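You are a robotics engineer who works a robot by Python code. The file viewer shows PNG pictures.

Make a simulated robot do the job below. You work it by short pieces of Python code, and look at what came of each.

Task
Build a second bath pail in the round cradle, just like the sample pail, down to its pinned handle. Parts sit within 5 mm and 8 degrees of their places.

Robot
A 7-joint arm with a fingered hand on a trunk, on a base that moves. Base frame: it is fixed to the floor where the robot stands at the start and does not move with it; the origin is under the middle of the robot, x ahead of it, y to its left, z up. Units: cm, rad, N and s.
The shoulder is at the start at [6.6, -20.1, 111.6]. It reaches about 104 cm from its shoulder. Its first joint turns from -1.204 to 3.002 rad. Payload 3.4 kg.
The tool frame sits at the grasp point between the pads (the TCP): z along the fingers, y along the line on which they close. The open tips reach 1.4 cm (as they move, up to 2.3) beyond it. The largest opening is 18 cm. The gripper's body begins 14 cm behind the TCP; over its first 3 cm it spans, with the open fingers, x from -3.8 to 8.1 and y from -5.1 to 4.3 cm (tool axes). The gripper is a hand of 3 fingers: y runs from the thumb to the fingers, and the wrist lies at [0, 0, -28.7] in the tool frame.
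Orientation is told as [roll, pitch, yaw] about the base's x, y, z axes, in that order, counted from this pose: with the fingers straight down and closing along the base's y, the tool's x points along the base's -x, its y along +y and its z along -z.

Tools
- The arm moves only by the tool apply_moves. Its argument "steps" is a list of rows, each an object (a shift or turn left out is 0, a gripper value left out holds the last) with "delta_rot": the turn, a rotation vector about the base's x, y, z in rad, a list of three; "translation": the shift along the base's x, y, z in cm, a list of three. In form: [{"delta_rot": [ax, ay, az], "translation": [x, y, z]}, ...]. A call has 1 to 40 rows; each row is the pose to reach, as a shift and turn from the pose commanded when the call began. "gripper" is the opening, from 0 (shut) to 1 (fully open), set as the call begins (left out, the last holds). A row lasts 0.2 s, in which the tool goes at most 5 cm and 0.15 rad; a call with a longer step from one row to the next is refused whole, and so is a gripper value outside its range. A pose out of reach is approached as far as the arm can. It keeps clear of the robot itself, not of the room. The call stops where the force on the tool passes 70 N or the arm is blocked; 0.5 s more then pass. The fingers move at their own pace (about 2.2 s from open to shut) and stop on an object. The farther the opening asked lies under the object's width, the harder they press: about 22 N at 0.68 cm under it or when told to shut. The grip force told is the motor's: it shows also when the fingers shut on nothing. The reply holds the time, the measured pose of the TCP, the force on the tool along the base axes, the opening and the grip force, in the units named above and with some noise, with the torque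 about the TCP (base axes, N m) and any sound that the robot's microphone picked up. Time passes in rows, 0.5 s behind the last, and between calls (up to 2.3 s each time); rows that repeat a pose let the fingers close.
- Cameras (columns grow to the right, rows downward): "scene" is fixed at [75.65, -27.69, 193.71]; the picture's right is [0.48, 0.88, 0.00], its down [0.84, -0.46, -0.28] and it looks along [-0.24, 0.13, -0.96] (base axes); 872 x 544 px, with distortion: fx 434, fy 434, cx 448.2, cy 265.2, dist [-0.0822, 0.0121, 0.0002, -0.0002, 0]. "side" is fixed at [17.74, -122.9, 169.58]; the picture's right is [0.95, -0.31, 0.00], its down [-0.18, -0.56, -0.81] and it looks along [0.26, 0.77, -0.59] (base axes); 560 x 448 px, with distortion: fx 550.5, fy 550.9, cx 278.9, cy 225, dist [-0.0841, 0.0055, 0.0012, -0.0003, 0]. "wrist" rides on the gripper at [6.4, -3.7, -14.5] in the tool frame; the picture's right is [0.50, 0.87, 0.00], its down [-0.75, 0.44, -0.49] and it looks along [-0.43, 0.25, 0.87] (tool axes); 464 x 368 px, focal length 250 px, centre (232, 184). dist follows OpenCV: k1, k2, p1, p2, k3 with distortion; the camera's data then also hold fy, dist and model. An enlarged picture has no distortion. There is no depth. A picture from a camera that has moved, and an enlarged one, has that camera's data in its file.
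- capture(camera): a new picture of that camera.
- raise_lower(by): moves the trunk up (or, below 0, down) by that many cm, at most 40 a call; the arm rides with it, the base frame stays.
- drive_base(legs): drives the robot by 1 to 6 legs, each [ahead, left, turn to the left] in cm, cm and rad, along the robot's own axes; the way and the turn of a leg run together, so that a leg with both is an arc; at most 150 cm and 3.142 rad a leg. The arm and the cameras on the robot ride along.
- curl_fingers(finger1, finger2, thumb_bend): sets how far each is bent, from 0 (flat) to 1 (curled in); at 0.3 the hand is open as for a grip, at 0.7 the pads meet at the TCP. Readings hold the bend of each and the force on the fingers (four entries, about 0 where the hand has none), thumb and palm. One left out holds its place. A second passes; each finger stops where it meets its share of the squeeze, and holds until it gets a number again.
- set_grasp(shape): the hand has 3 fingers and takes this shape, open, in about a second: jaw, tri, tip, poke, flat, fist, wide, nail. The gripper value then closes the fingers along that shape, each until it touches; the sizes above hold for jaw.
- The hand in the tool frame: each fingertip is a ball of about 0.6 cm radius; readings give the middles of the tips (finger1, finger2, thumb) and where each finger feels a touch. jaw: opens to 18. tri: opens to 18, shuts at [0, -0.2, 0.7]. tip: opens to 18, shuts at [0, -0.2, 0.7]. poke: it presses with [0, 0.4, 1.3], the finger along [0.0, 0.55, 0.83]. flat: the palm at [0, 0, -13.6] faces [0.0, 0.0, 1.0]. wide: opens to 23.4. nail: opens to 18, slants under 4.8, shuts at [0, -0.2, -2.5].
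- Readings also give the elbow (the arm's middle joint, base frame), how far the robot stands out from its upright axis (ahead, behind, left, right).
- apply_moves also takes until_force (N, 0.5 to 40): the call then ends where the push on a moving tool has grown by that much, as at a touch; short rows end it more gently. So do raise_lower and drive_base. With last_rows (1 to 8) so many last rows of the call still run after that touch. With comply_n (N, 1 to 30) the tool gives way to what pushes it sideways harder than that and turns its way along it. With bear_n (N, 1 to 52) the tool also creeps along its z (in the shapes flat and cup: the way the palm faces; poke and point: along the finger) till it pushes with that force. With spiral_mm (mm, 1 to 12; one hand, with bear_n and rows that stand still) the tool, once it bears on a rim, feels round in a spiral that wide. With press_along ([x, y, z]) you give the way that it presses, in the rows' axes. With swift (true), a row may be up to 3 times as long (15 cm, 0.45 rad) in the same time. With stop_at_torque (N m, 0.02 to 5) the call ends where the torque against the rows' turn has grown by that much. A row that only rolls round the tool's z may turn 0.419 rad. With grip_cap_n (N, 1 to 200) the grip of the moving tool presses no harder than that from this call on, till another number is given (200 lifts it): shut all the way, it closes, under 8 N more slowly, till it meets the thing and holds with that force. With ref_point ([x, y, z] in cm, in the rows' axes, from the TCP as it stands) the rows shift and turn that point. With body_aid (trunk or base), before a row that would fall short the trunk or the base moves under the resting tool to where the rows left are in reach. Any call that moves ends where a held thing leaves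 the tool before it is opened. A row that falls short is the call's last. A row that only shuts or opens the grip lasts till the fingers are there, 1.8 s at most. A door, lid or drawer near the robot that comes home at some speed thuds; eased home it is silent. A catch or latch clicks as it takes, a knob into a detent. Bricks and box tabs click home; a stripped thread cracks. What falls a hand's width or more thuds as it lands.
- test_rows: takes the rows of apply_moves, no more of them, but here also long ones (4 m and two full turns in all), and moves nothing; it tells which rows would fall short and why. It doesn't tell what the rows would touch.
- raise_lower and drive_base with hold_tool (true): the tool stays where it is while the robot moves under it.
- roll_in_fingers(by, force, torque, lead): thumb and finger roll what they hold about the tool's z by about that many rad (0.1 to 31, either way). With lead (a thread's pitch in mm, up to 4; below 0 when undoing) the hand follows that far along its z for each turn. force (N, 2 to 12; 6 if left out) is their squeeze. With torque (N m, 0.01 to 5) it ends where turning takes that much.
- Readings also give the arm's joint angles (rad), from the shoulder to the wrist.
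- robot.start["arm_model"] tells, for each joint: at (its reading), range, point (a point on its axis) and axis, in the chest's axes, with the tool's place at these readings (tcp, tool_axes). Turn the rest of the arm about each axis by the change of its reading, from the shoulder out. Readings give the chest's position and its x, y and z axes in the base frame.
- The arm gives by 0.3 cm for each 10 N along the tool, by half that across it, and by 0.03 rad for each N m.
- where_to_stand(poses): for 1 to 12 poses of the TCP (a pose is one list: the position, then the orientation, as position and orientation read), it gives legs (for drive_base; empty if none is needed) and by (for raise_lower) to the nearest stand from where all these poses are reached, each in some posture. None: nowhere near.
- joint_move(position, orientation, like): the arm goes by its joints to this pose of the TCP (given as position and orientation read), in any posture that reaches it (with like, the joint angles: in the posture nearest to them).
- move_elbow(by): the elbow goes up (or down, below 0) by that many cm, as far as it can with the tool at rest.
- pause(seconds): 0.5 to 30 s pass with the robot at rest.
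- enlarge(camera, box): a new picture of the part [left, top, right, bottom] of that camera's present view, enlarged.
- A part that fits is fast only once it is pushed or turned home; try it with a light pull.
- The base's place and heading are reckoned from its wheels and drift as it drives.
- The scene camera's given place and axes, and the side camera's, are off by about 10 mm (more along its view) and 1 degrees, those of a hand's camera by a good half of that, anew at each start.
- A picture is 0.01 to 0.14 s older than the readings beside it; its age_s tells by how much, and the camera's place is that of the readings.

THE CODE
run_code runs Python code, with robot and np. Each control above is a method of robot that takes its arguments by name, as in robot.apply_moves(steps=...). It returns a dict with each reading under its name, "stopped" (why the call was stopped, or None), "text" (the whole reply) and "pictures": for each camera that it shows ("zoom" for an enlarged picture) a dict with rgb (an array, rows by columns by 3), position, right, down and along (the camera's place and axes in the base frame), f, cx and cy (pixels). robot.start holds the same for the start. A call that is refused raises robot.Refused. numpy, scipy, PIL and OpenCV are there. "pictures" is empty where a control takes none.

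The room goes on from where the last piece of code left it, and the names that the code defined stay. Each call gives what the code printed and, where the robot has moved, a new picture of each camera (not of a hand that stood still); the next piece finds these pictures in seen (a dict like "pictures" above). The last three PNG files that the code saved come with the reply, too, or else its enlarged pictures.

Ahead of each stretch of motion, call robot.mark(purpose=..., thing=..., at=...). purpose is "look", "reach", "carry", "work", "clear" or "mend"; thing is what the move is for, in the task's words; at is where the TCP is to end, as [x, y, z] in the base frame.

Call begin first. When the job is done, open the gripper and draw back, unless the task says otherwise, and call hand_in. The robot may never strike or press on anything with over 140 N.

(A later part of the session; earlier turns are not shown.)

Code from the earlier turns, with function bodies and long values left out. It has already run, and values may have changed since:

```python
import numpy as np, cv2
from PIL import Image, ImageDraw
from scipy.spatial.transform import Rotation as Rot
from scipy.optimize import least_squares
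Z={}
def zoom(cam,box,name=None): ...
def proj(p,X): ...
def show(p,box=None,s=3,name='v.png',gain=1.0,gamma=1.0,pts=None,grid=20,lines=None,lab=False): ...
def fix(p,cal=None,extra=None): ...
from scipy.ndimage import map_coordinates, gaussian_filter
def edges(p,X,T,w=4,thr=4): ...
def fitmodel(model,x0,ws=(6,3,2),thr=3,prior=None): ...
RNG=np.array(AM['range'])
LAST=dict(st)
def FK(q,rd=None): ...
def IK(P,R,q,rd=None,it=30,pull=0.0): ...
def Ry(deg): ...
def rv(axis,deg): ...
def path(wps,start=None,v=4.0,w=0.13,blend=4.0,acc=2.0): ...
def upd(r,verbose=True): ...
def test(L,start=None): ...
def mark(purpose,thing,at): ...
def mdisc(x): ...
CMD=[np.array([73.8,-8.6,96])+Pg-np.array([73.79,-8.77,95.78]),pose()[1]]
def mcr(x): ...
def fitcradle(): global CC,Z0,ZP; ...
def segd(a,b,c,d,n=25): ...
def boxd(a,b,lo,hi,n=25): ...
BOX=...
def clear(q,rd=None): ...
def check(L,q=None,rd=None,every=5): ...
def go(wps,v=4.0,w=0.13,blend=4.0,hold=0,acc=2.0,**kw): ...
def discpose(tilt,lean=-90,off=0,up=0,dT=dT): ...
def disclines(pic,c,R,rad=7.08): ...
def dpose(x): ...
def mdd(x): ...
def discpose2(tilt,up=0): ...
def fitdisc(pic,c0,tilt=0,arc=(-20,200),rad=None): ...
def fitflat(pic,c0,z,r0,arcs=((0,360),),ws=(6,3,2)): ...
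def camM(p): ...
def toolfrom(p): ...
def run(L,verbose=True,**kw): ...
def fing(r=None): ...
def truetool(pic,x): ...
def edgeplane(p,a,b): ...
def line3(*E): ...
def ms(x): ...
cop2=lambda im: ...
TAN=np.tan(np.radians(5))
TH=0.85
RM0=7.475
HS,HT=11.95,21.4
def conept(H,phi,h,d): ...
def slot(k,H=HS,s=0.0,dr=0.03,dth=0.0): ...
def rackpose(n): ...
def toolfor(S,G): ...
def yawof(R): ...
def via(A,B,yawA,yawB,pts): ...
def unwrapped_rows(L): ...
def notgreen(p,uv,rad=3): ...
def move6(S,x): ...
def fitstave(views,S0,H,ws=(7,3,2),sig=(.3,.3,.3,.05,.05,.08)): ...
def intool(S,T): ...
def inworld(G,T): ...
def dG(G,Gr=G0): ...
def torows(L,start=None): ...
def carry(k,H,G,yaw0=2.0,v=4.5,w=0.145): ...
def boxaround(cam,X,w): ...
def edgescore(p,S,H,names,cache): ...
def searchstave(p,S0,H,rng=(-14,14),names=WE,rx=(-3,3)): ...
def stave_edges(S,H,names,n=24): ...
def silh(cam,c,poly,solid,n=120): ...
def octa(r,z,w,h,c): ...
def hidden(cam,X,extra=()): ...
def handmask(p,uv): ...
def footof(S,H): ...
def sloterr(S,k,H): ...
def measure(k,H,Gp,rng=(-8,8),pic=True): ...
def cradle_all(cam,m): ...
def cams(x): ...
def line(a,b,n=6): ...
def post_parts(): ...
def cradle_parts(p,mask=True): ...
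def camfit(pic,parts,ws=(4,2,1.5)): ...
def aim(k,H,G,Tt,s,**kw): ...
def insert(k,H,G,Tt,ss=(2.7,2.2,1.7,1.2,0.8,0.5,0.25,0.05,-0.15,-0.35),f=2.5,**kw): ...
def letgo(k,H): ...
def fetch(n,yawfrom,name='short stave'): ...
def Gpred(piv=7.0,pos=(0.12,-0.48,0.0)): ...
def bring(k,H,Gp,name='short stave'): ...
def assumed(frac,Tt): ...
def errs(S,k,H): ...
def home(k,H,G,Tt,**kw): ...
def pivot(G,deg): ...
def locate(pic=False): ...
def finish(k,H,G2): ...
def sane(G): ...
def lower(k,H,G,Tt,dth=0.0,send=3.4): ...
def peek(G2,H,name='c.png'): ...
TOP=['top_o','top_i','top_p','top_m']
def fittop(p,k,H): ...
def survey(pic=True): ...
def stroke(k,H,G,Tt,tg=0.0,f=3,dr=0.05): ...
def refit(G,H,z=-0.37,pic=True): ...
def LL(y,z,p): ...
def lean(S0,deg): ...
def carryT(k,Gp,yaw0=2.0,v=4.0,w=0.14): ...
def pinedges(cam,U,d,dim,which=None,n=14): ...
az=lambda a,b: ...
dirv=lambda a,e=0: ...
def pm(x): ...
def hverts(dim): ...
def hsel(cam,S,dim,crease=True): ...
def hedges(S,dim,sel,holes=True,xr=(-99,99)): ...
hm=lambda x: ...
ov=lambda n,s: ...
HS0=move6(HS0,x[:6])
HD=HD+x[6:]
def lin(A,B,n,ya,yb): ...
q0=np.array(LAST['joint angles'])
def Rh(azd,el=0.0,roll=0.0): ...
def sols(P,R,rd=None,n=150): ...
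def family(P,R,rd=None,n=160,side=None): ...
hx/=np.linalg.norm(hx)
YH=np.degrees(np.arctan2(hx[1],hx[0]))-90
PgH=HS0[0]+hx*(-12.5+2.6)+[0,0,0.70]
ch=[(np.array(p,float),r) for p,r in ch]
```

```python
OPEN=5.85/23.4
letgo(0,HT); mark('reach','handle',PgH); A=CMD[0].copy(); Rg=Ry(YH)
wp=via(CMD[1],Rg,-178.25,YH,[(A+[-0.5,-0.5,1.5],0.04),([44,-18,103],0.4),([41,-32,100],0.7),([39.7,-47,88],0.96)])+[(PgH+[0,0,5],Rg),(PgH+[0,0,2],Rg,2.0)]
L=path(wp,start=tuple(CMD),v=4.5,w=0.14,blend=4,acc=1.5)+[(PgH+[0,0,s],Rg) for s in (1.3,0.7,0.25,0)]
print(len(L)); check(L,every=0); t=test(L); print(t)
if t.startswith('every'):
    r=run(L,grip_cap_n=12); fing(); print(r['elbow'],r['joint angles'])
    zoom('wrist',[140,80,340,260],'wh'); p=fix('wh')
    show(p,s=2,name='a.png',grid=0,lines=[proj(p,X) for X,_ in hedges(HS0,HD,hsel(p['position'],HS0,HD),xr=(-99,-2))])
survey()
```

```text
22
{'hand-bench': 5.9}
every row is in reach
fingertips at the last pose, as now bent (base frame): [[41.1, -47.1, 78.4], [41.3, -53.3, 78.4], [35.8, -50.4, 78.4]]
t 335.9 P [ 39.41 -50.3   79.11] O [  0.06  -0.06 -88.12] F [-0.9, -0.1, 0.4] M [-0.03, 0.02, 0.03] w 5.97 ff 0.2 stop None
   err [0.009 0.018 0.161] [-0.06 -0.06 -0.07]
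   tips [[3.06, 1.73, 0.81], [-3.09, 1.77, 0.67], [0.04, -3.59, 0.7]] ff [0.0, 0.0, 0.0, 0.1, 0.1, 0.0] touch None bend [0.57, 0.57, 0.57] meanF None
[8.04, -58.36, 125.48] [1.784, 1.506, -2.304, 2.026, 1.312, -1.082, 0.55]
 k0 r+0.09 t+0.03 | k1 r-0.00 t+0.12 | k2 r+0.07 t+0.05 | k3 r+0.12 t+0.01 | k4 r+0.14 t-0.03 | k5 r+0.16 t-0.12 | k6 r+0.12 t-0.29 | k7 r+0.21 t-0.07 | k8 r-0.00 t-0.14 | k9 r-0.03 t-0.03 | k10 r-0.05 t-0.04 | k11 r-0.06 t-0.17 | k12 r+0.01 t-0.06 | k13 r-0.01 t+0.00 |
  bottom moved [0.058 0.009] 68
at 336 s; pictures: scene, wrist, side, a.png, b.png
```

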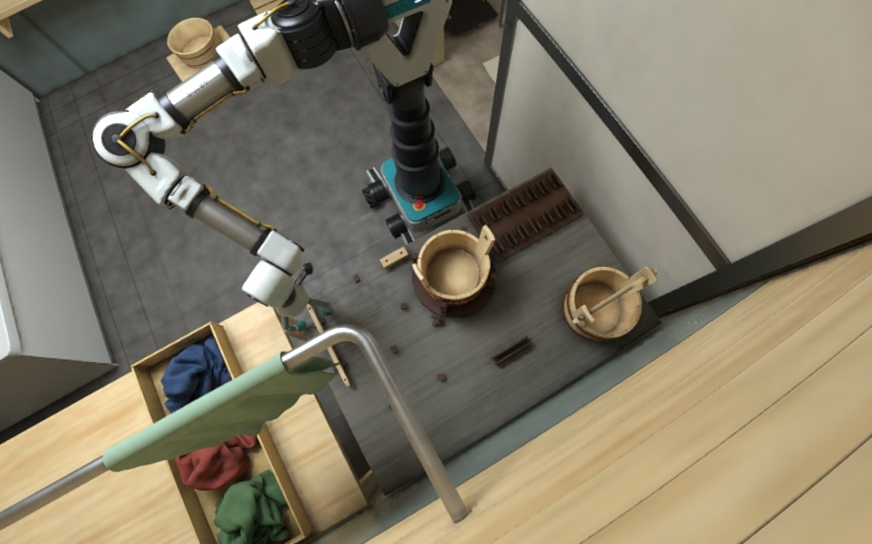

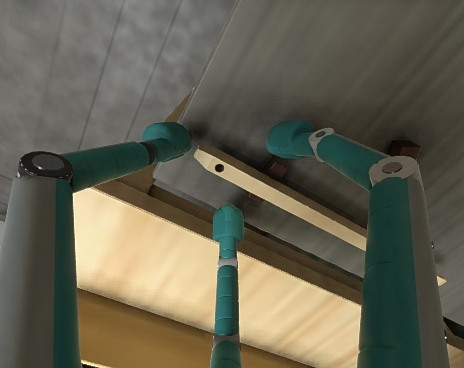

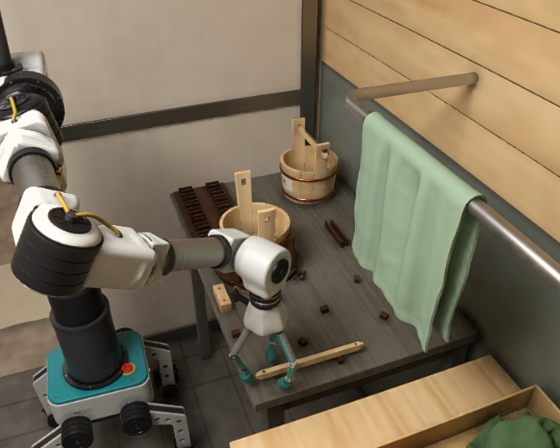

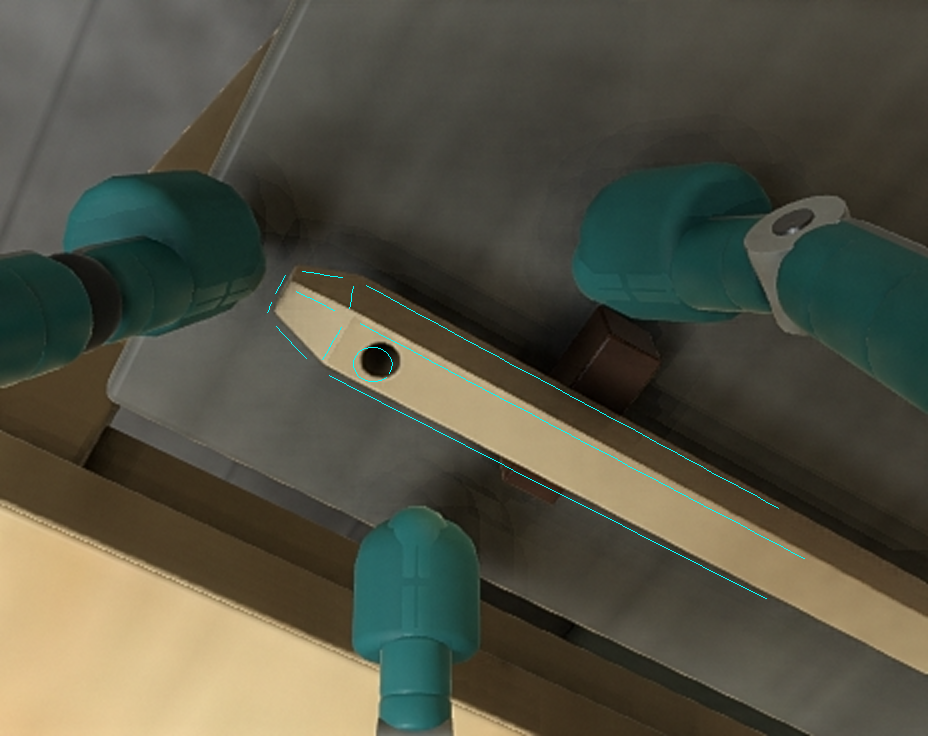

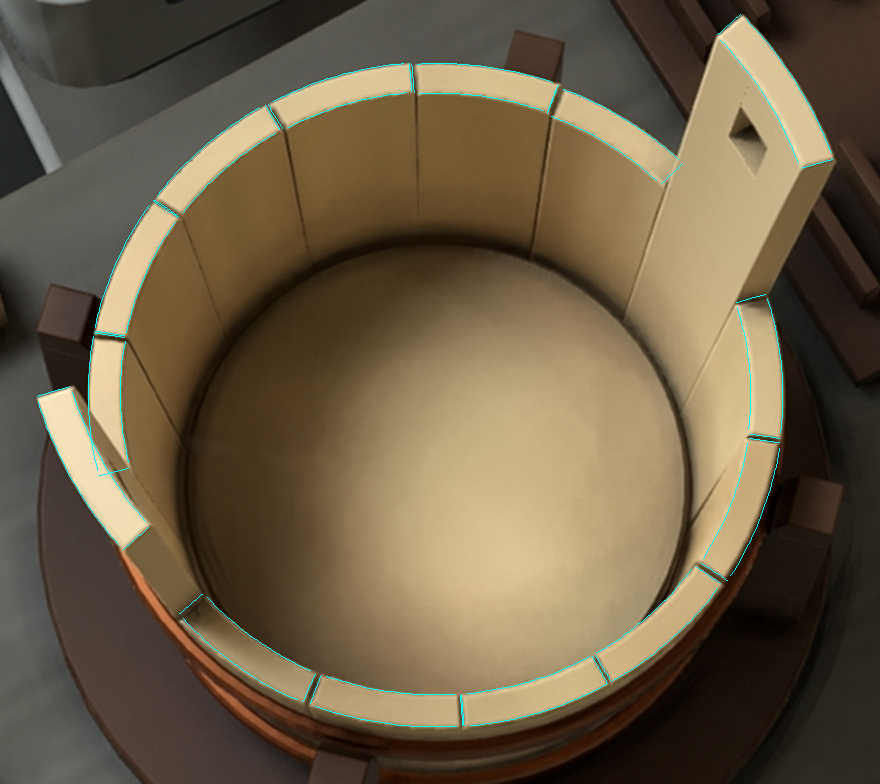

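```python
def fithandle(views,S0,ws=(8,5,3,2),sig=(.5,.5,.5,.1,.05,.05),thr=3):
    "views: (camera dict, x range, weight[, mask function])"
    x=np.zeros(6); sel=[hsel(v[0]['position'],S0,HD) for v in views]
    for w in ws:
        E=[]
        for v,s in zip(views,sel):
            e=[]
            for X,T in hedges(move6(S0,x),HD,s,xr=v[1]):
                q,nn,ok=edges(v[0],X,T,w,thr); ok&=notgreen(v[0],q)
                if len(v)>3: ok&=v[3](X)
                e.append((q,nn,ok))
            E.append(e)
        def res(x):
            S=move6(S0,x); r=[x/np.array(sig)*0.3]
            for v,s,e in zip(views,sel,E): r+=[((proj(v[0],X)-q)*nn).sum(1)[ok]*v[2] for (X,T),(q,nn,ok) in zip(hedges(S,HD,s,xr=v[1]),e)]
            return np.concatenate(r)
        R_=least_squares(res,x,loss='cauchy',f_scale=0.6); x=R_.x
    return move6(S0,x),np.median(np.abs(R_.fun[6:])),len(R_.fun)-6
zoom('wrist',[330,200,464,306],'wh2'); pw1,pw2=fix('wh'),fix('wh2'); T=toolfrom(Z['wh'])
S,e,n=fithandle([(pw1,(-99,-1),1),(pw2,(10.2,99),1)],HS0,sig=(.5,.5,.5,.003,.003,.003)); GH=intool(S,T)
print(S[0]-HS0[0],np.degrees(Rot.from_matrix(S[1]@HS0[1].T).as_rotvec()),e,n); print('rear end in tool',GH[0]-12.5*GH[1][:,0],'axis',GH[1][:,0]); print(T[0]-CMD[0])
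I=[show(p,s=2,name=None,grid=0,lines=[proj(p,X) for X,_ in hedges(S,HD,hsel(p['position'],S,HD))]) for p in (pw1,pw2)]; Image.fromarray(np.hstack([np.array(i) for i in I])).save('a.png')
zoom('side',[225,335,315,400],'tmp'); show(fix('tmp'),s=2,name='b.png',grid=0,pts=proj(fix('tmp'),np.array(LAST['fingertips'])@T[1].T+T[0]-(S[0]-HS0[0])))
```

```text
[ 0.071  0.078 -0.072] [-0.164  0.026 -0.204] 0.22129897848271268 177
rear end in tool [ 0.089 -2.586  0.881] axis [-0.001  1.     0.002]
[0.058 0.027 0.116]
at 336 s; pictures: a.png, b.png
```

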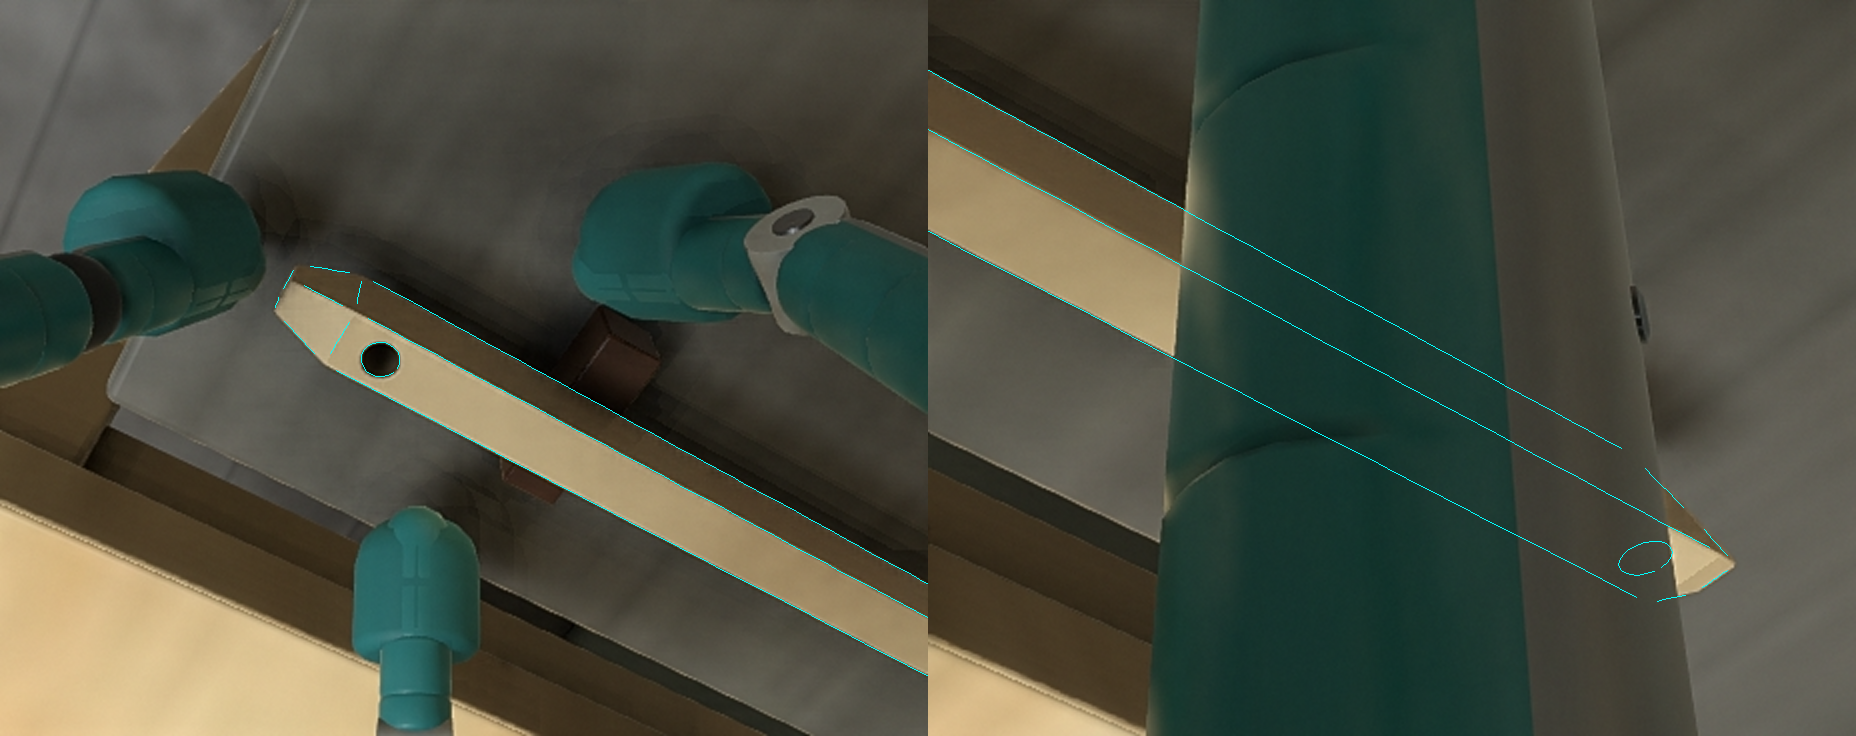

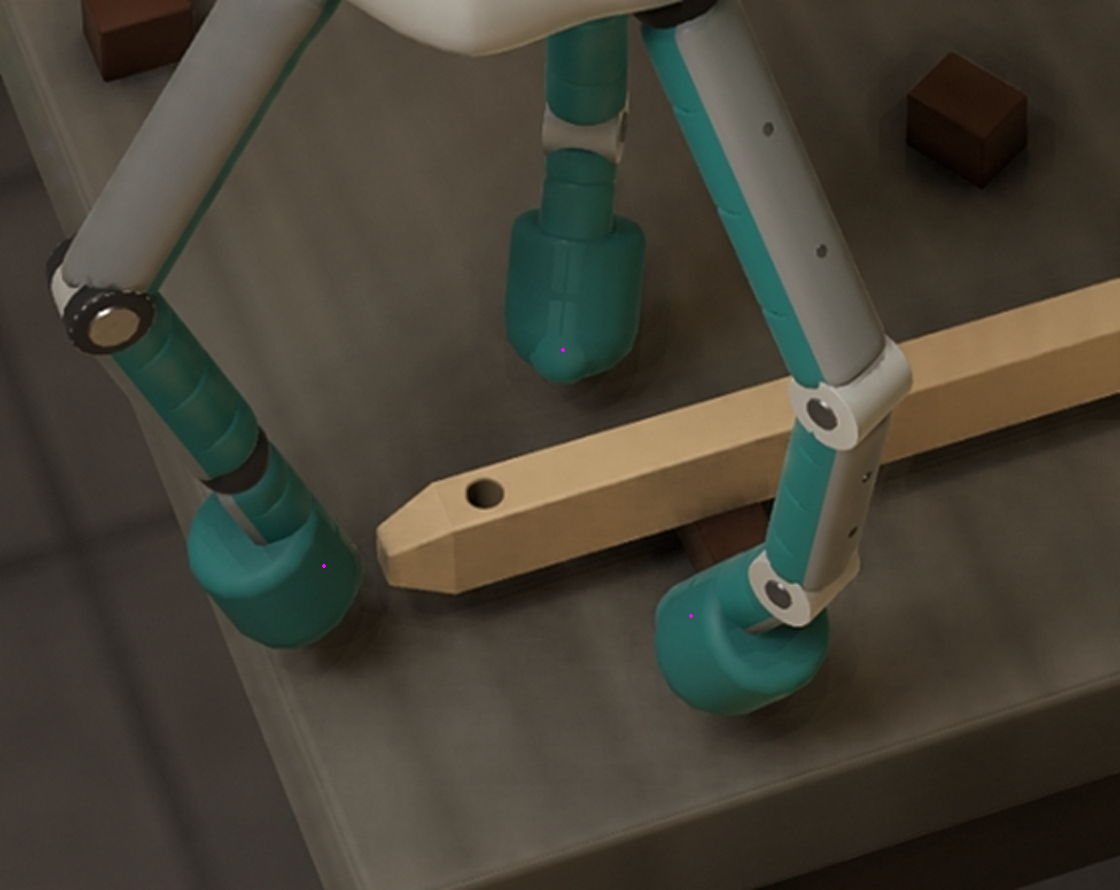

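```python
r=upd(robot.curl_fingers(finger1=0.71,finger2=0.71),False); fing()
ff=r['finger forces']
if min(ff[:2])>1:
    r=upd(robot.curl_fingers(thumb_bend=0.604),False); fing()
def hwrist(S0,sig=(.5,.5,.5,.1,.05,.05),ws=(10,6,3,2),pic=True):
    zoom('wrist',[140,80,340,260],'wh'); zoom('wrist',[330,200,464,306],'wh2'); pw1,pw2=fix('wh'),fix('wh2'); T=toolfrom(Z['wh'])
    S,e,n=fithandle([(pw1,(-99,-1),1),(pw2,(-1,99),1,lambda X:((X-S0[0])@S0[1][:,0]>9.5)|((X-S0[0])@S0[1][:,0]<0.5))],S0,ws=ws,sig=sig); G=intool(S,T)
    print('rear',G[0]-12.5*G[1][:,0],'tip',G[0]+12.5*G[1][:,0],'roll',np.degrees(np.arcsin(G[1][0,2])).round(1),'fit %.2f/%d'%(e,n))
    if pic:
        I=[show(p,s=2,name=None,grid=0,lines=[proj(p,X) for X,_ in hedges(S,HD,hsel(p['position'],S,HD))]) for p in (pw1,pw2)]; Image.fromarray(np.hstack([np.array(i) for i in I])).save('a.png')
    return G
GH=hwrist(S)
```

```text
tips [[0.85, 0.34, 0.71], [-1.1, 0.53, 0.63], [0.04, -3.59, 0.7]] ff [2.7, 2.7, 0.1, 0.1, 0.0, 0.1] touch [[0.57, 0.35, 0.73], [-0.66, 0.41, 0.7], None] bend [0.68, 0.68, 0.57] meanF [0.01, -0.05, -0.03]
   tips [[0.86, 0.74, 0.81], [-0.91, 0.9, 0.78], [0.0, -2.72, 0.82]] ff [6.8, 7.1, 0.1, 0.1, 4.4, 0.1] touch [[0.49, 0.79, 0.88], [-0.61, 0.87, 0.83], [0.02, -2.33, 0.83]] bend [0.68, 0.67, 0.61] meanF [-0.27, -0.32, 0.84]
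rear [-0.103 -2.393  0.889] tip [ 0.347 22.601  1.209] roll -0.8 fit 0.23/148
at 338 s; pictures: scene, wrist, side, a.png
```

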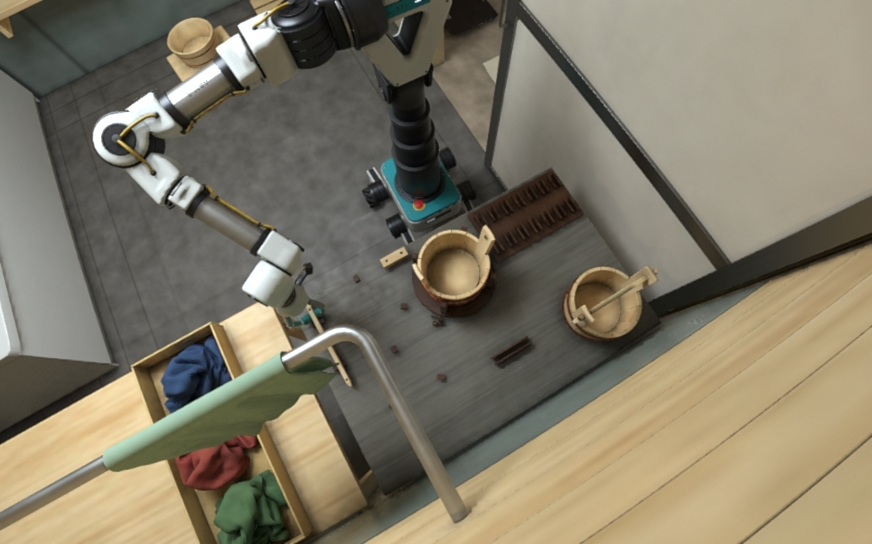

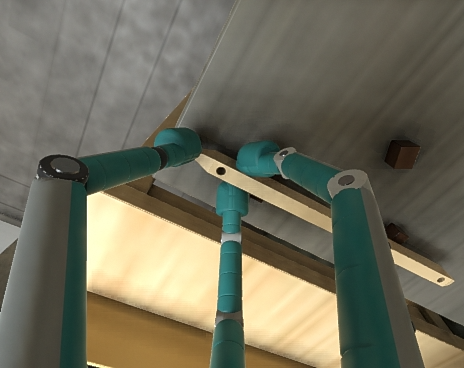

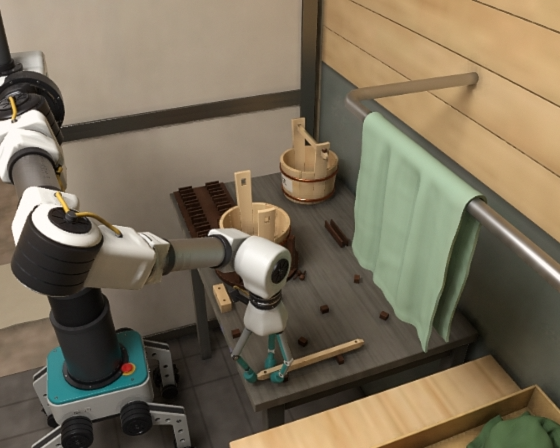

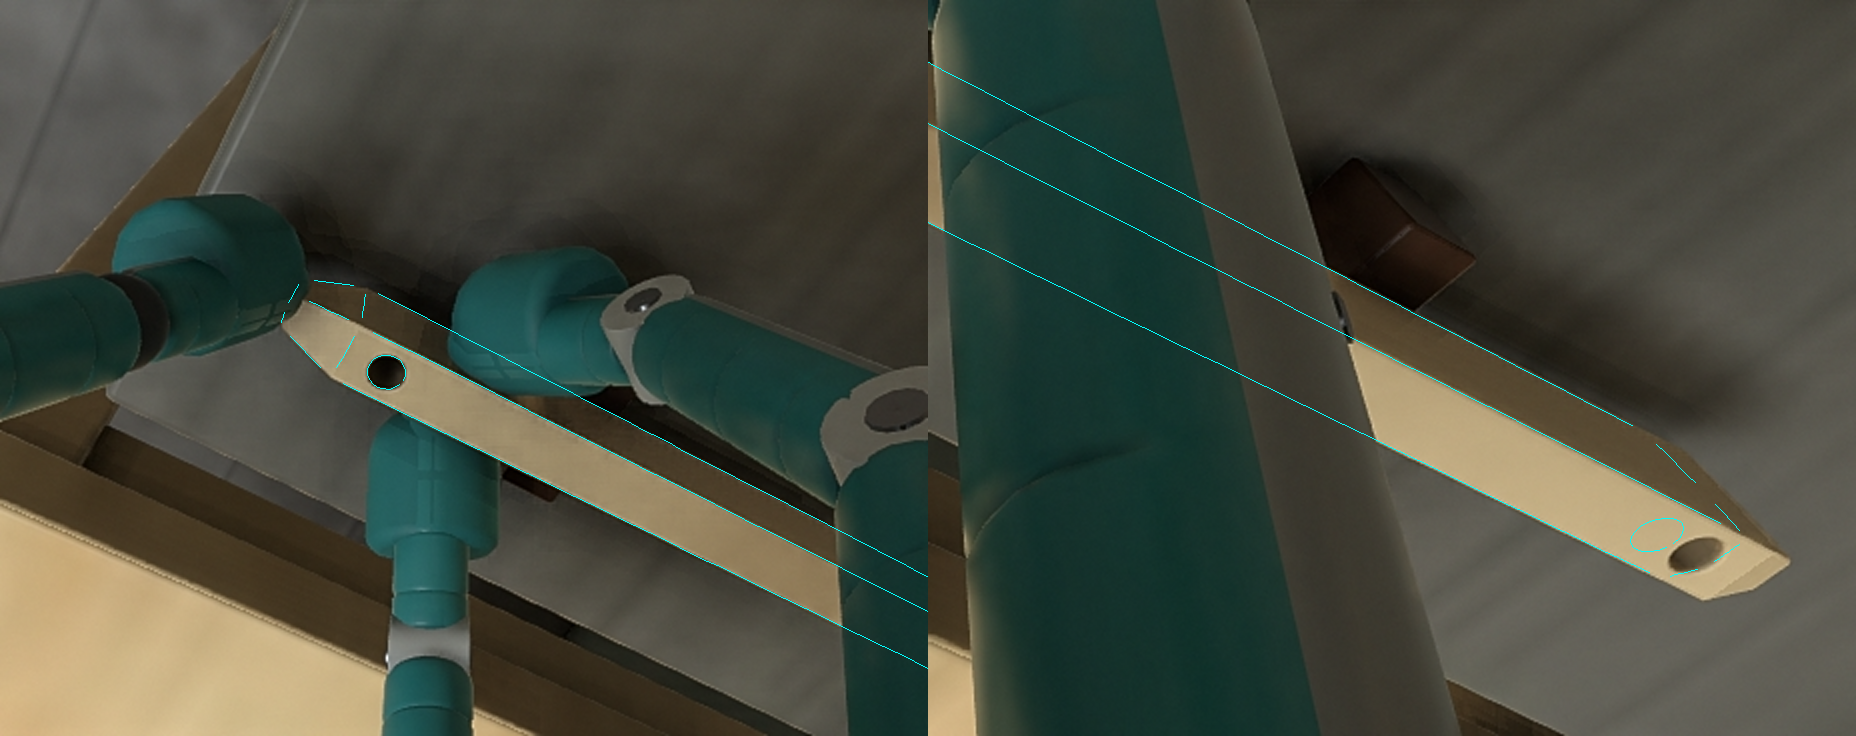

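```python
zoom('side',[228,165,268,205],'k0d'); zoom('side',[247,202,287,234],'k7d'); zoom('scene',[466,222,510,252],'k0s'); zoom('scene',[396,260,440,290],'k7s')
ST={}
for k,nd,ns,en in ((0,'k0d','k0s',['top_i','top_o','top_p','top_m','mi','pi','po']),(7,'k7d','k7s',['top_i','top_o','top_p','top_m','mo','po'])):
    S,e,n=fitstave([(fix(nd),en,1),(fix(ns),TOP,1)],slot(k,HT,dr=0.12),HT,ws=(8,5,3),sig=(.3,.3,.3,.02,.02,.05)); ST[k]=S; print(k,sloterr(S,k,HT),e,n)
def holept(S,y,h,side): 
    X=conept(HT,np.array([y/(RM0+TAN*h)]),h,side*TH/2)[0]; return S[0]+S[1]@X
def holeedges(S,x,side):
    y0,w,h0,h1=x; t=np.linspace(.15,.85,8); out=[]
    for a,b in (((y0-w,h0),(y0+w,h0)),((y0-w,h1),(y0+w,h1)),((y0-w,h0),(y0-w,h1)),((y0+w,h0),(y0+w,h1))):
        A,B=holept(S,*a,side),holept(S,*b,side); out.append((A+t[:,None]*(B-A),np.tile((B-A)/np.linalg.norm(B-A),(8,1))))
    return out
x0=[0,0.64,HT-3.6,HT-1.6]; I=[]
for k,nd,ns,sd in ((0,'k0d','k0s',-1),(7,'k7d','k7s',1)):
    x,e,n=fitmodel(lambda x:[(nd,X,T) for X,T in holeedges(ST[k],x,sd)],x0,ws=(5,3,2),thr=2); print(k,x,e,n,'centre',holept(ST[k],x[0],(x[2]+x[3])/2,sd))
    p=fix(nd); I.append(np.array(show(p,s=1.8,name=None,grid=0,lines=[proj(p,X) for X,_ in holeedges(ST[k],x,sd)+stave_edges(ST[k],HT,TOP+['mi','pi'] if k==0 else TOP+['mo','po'])]))[:800])
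Image.fromarray(np.hstack(I)).save('a.png')
I=[np.array(show(fix(n),s=1,name=None,grid=0,lines=[proj(fix(n),X) for X,_ in stave_edges(ST[k],HT,TOP)+holeedges(ST[k],x0,-1 if k==0 else 1)])) for k,n in ((0,'k0s'),(7,'k7s'))]; Image.fromarray(np.hstack(I)).save('b.png')
```

```text
0 top [0.084 0.033 0.052] foot [ 1.98  -0.641 -0.019] yaw -0.96 0.7422461047639791 214
7 top [ 0.206 -0.088 -0.019] foot [-1.034  0.394  0.132] yaw -0.44 0.4671966011187138 170
0 [-0.015  0.664 17.816 19.669] 0.24995087172683894 30 centre [48.475 -3.152 96.133]
7 [-0.011  0.6   17.701 19.746] 0.3374928284946744 31 centre [ 48.94  -21.745  96.082]
at 338 s; pictures: b.png
```

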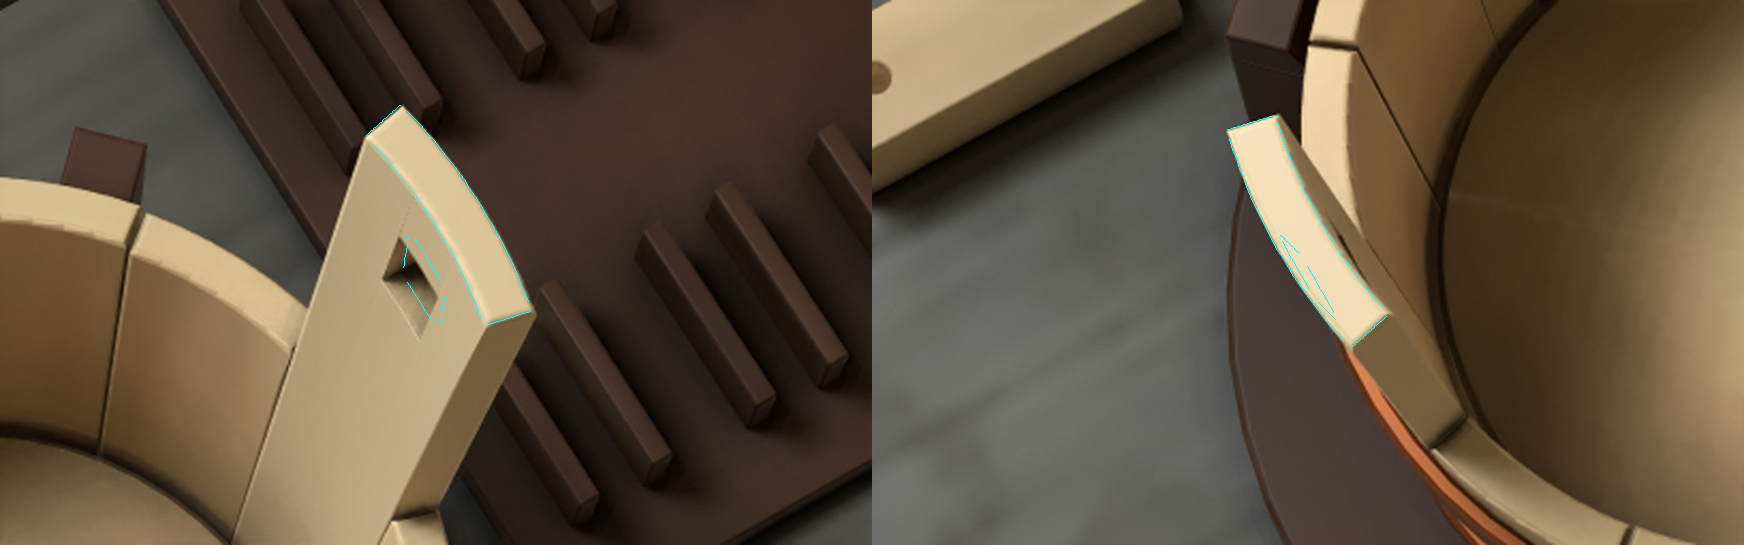

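```python
def leanS(k,x):
    "tall stave with its foot in the slot: x = radial and tangential shift of the top, rise, yaw"
    P,R=slot(k,HT,dr=0.0); foot=P-R[:,2]*HT; Rr=Rot.from_rotvec(R@[-x[1]/HT,x[0]/HT,x[3]]).as_matrix()
    return foot+Rr@(P-foot)+[0,0,x[2]],Rr@R
I=[];J=[]; HOLE={}
for k,nd,ns,sd in ((0,'k0d','k0s',-1),(7,'k7d','k7s',1)):
    x,e,n=fitmodel(lambda x:[(m,X,T) for m in (nd,ns) for X,T in stave_edges(leanS(k,x),HT,TOP)],[.15,0,0,0],ws=(8,5,3),prior=[1,1,1,.2]); ST[k]=leanS(k,x); print(k,x,e,n)
    x,e,n=fitmodel(lambda x:[(m,X,T) for m in ((nd,ns) if k==0 else (nd,)) for X,T in holeedges(ST[k],x,sd)],[0,0.64,HT-3.6,HT-1.6],ws=(4,3,2),thr=2); HOLE[k]=[holept(ST[k],x[0],(x[2]+x[3])/2,s) for s in (-1,1)]; print(k,x,e,n,'centre in/out',HOLE[k])
    p=fix(nd); I.append(np.array(show(p,[130,0,430,330],s=3,name=None,grid=0,lines=[proj(p,X) for X,_ in holeedges(ST[k],x,sd)+stave_edges(ST[k],HT,TOP+['mi','pi'] if k==0 else TOP+['mo','po'])])))
    p=fix(ns); J.append(np.array(show(p,[300,60,600,390],s=3,name=None,grid=0,lines=[proj(p,X) for X,_ in stave_edges(ST[k],HT,TOP)+holeedges(ST[k],x,-1)])))
Image.fromarray(np.hstack(I)).save('c.png'); Image.fromarray(np.hstack(J)).save('b.png')
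```

```text
0 [ 0.121  0.028 -0.003 -0.003] 0.5837623303819935 171
0 [-0.009  0.657 17.801 19.76 ] 0.3359414122623679 50 centre in/out [array([48.404, -3.366, 96.154]), array([48.382, -2.516, 96.149])]
7 [ 0.206 -0.072  0.032 -0.009] 0.4472848419022899 140
7 [-0.021  0.599 17.812 19.765] 0.3349810582561173 32 centre in/out [array([ 48.881, -21.031,  96.192]), array([ 48.897, -21.881,  96.184])]
at 338 s; pictures: c.png, b.png
```

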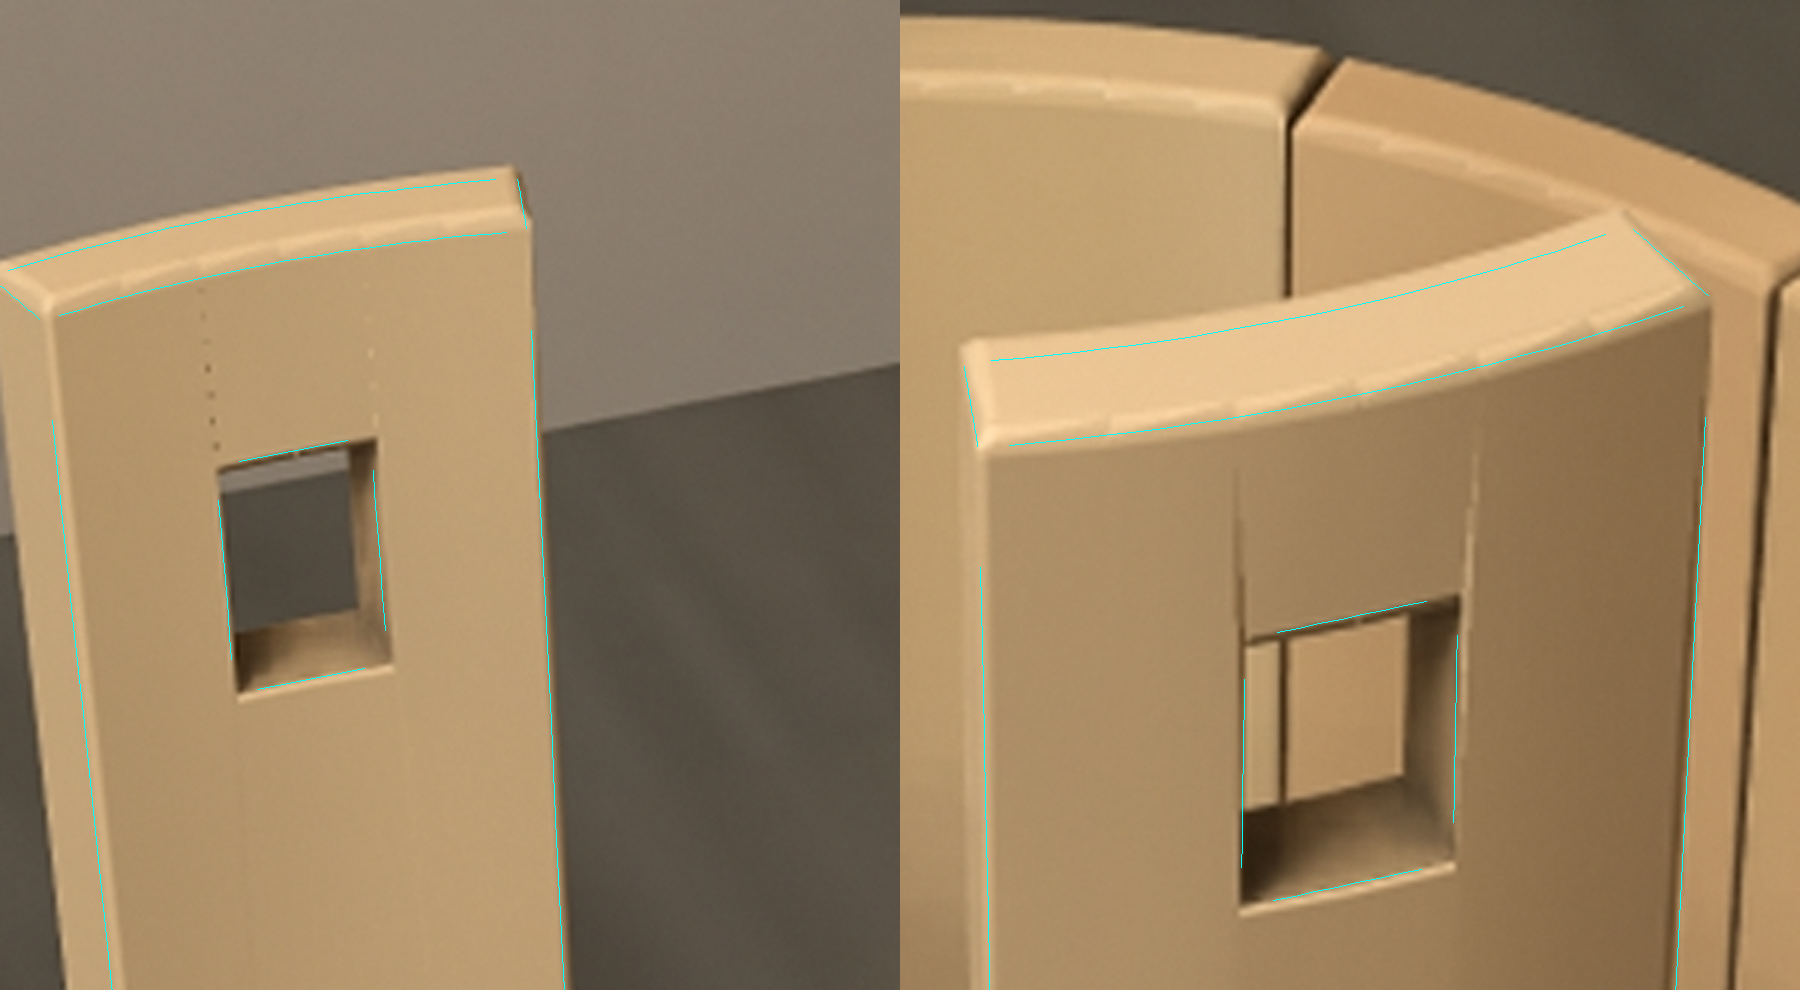

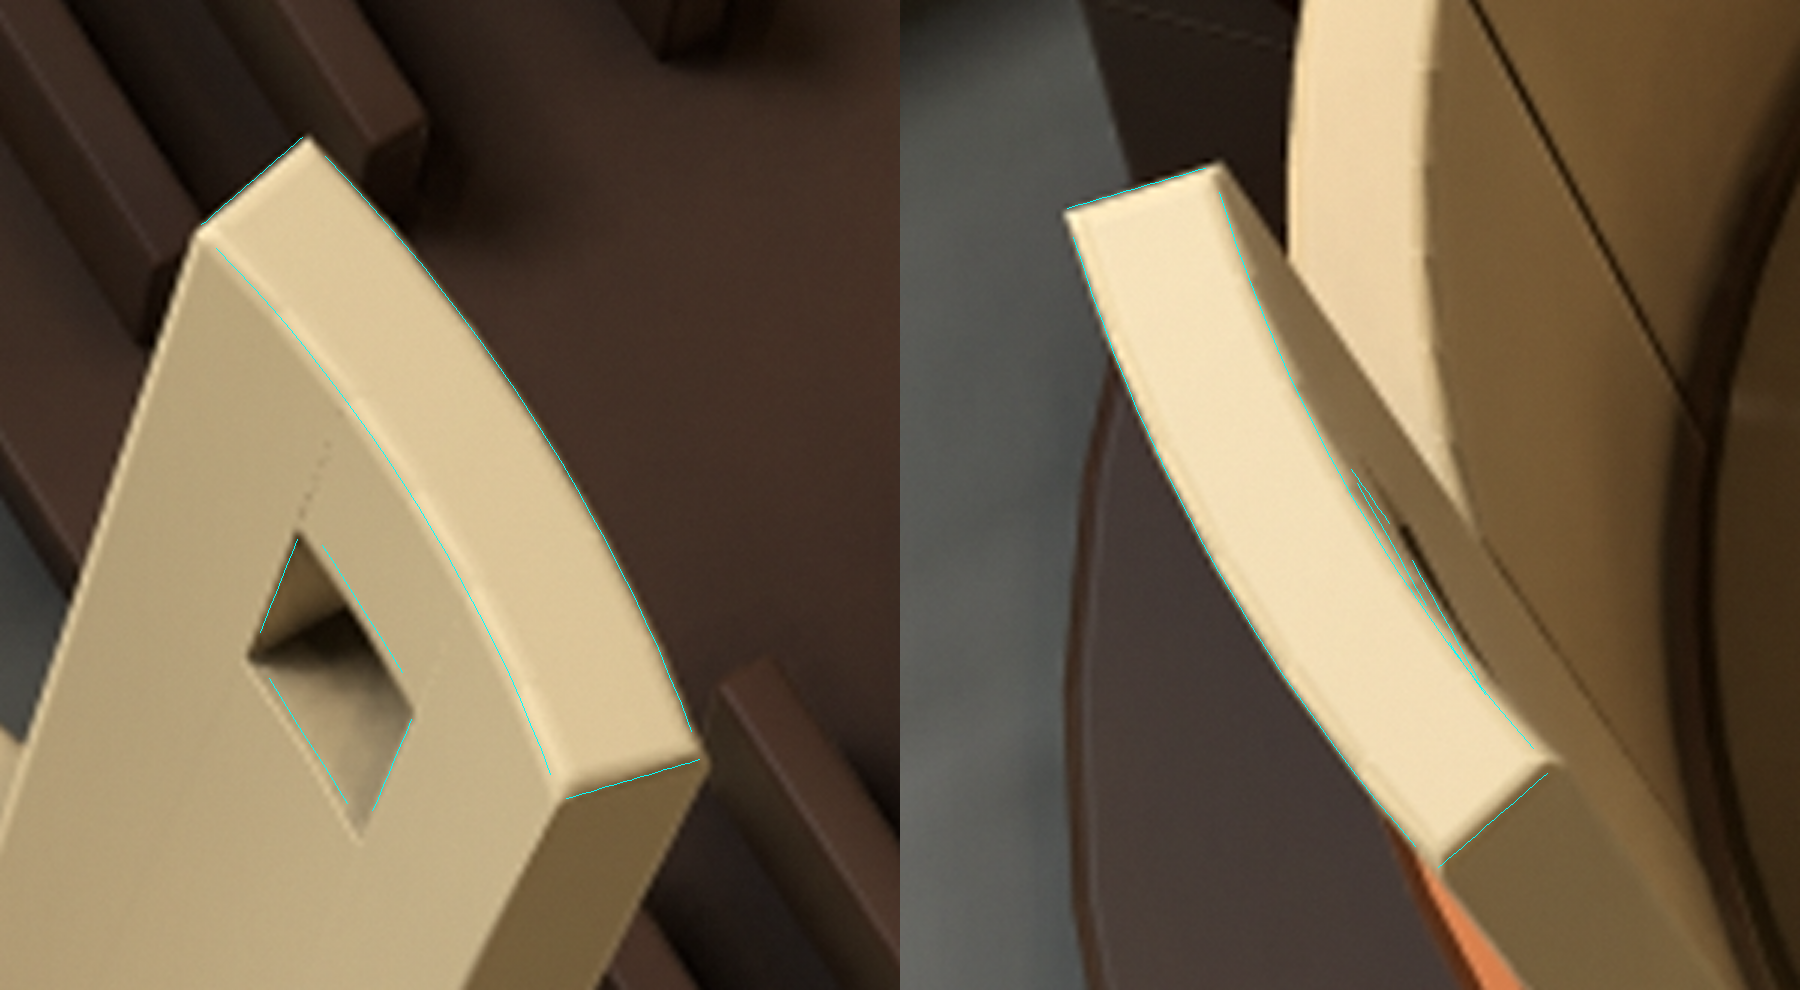

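```python
HA=np.array([48.39,-2.94,96.16]); HB_=np.array([48.89,-21.46,96.16]); HDIR=(HB_-HA)/np.linalg.norm(HB_-HA)
def hgoal(tip,dz=0.0,dx=0.0):
    "handle pose with its front tip `tip` cm past the middle of the first hole"
    return HA+HDIR*(tip-12.5)+[dx,0,dz],np.c_[HDIR,np.cross([0,0,1.],HDIR),[0,0,1.]]
def hinit(G,T):
    "first guess from the far hole in the wrist picture: try pitch and yaw about the pinch"
    p=fix('wh2'); im=gaussian_filter(p['rgb'].astype(float).sum(2),1.5); best=[]; piv=G[0]-9.3*G[1][:,0]
    an=np.linspace(0,2*np.pi,12,endpoint=False)
    for a in np.arange(-3,10,0.15):
        for b in np.arange(-4,4,0.15):
            Rr=Rot.from_rotvec(G[1]@np.radians([0,a,b])).as_matrix(); S=inworld((piv+Rr@(G[0]-piv),Rr@G[1]),T)
            ring=lambda r:proj(p,np.c_[HD[6]+r*np.cos(an),r*np.sin(an),HD[3]+0*an]@S[1].T+S[0])
            g=lambda uv:map_coordinates(im,[uv[:,1]-.5,uv[:,0]-.5],order=1,mode='nearest')
            o=g(ring(0.43)); best.append((np.percentile(o,15)-g(ring(0.17)).mean(),a,b,S))
    b=max(best,key=lambda b:b[0]); print('init',round(b[0]),b[1].round(2),b[2].round(2)); return b[3]
def hmeasure(G,pic=True):
    zoom('wrist',[330,200,464,306],'wh2'); T=toolfrom(Z['wh2']); return hwrist(hinit(G,T),ws=(5,3,2),pic=pic)
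GH=hmeasure(GH,False)
mark('carry','handle',toolfor(hgoal(20.0),GH)[0]); A=CMD[0].copy()
r=run([(A+[0,0,s],CMD[1]) for s in (0.25,0.8,1.7,2.8,3.6,4.0)]); fing()
GH=hmeasure(GH)
```

```text
init 291 -1.2 0.5
rear [-0.142 -2.367  0.979] tip [ 0.556 22.622  0.721] roll -0.7 fit 0.24/181
t 339.9 P [ 39.43 -50.15  83.01] O [  0.06  -0.06 -88.12] F [0.0, 0.2, 0.4] M [-0.03, -0.01, 0.01] w 2.13 ff 8.7 stop None
   err [0.029 0.168 0.061] [-0.06 -0.06 -0.07]
   tips [[0.86, 0.74, 0.81], [-1.05, 1.02, 0.82], [-0.05, -2.67, 0.78]] ff [6.6, 6.6, 0.0, 0.1, 3.9, 0.0] touch [[0.52, 0.77, 0.79], [-0.57, 0.91, 0.84], [0.08, -2.28, 0.85]] bend [0.68, 0.67, 0.61] meanF None
init 293 1.5 0.2
rear [-0.193 -2.275  1.054] tip [ 0.649 22.709  1.32 ] roll -1.3 fit 0.22/180
at 340 s; pictures: scene, wrist, side, a.png
```

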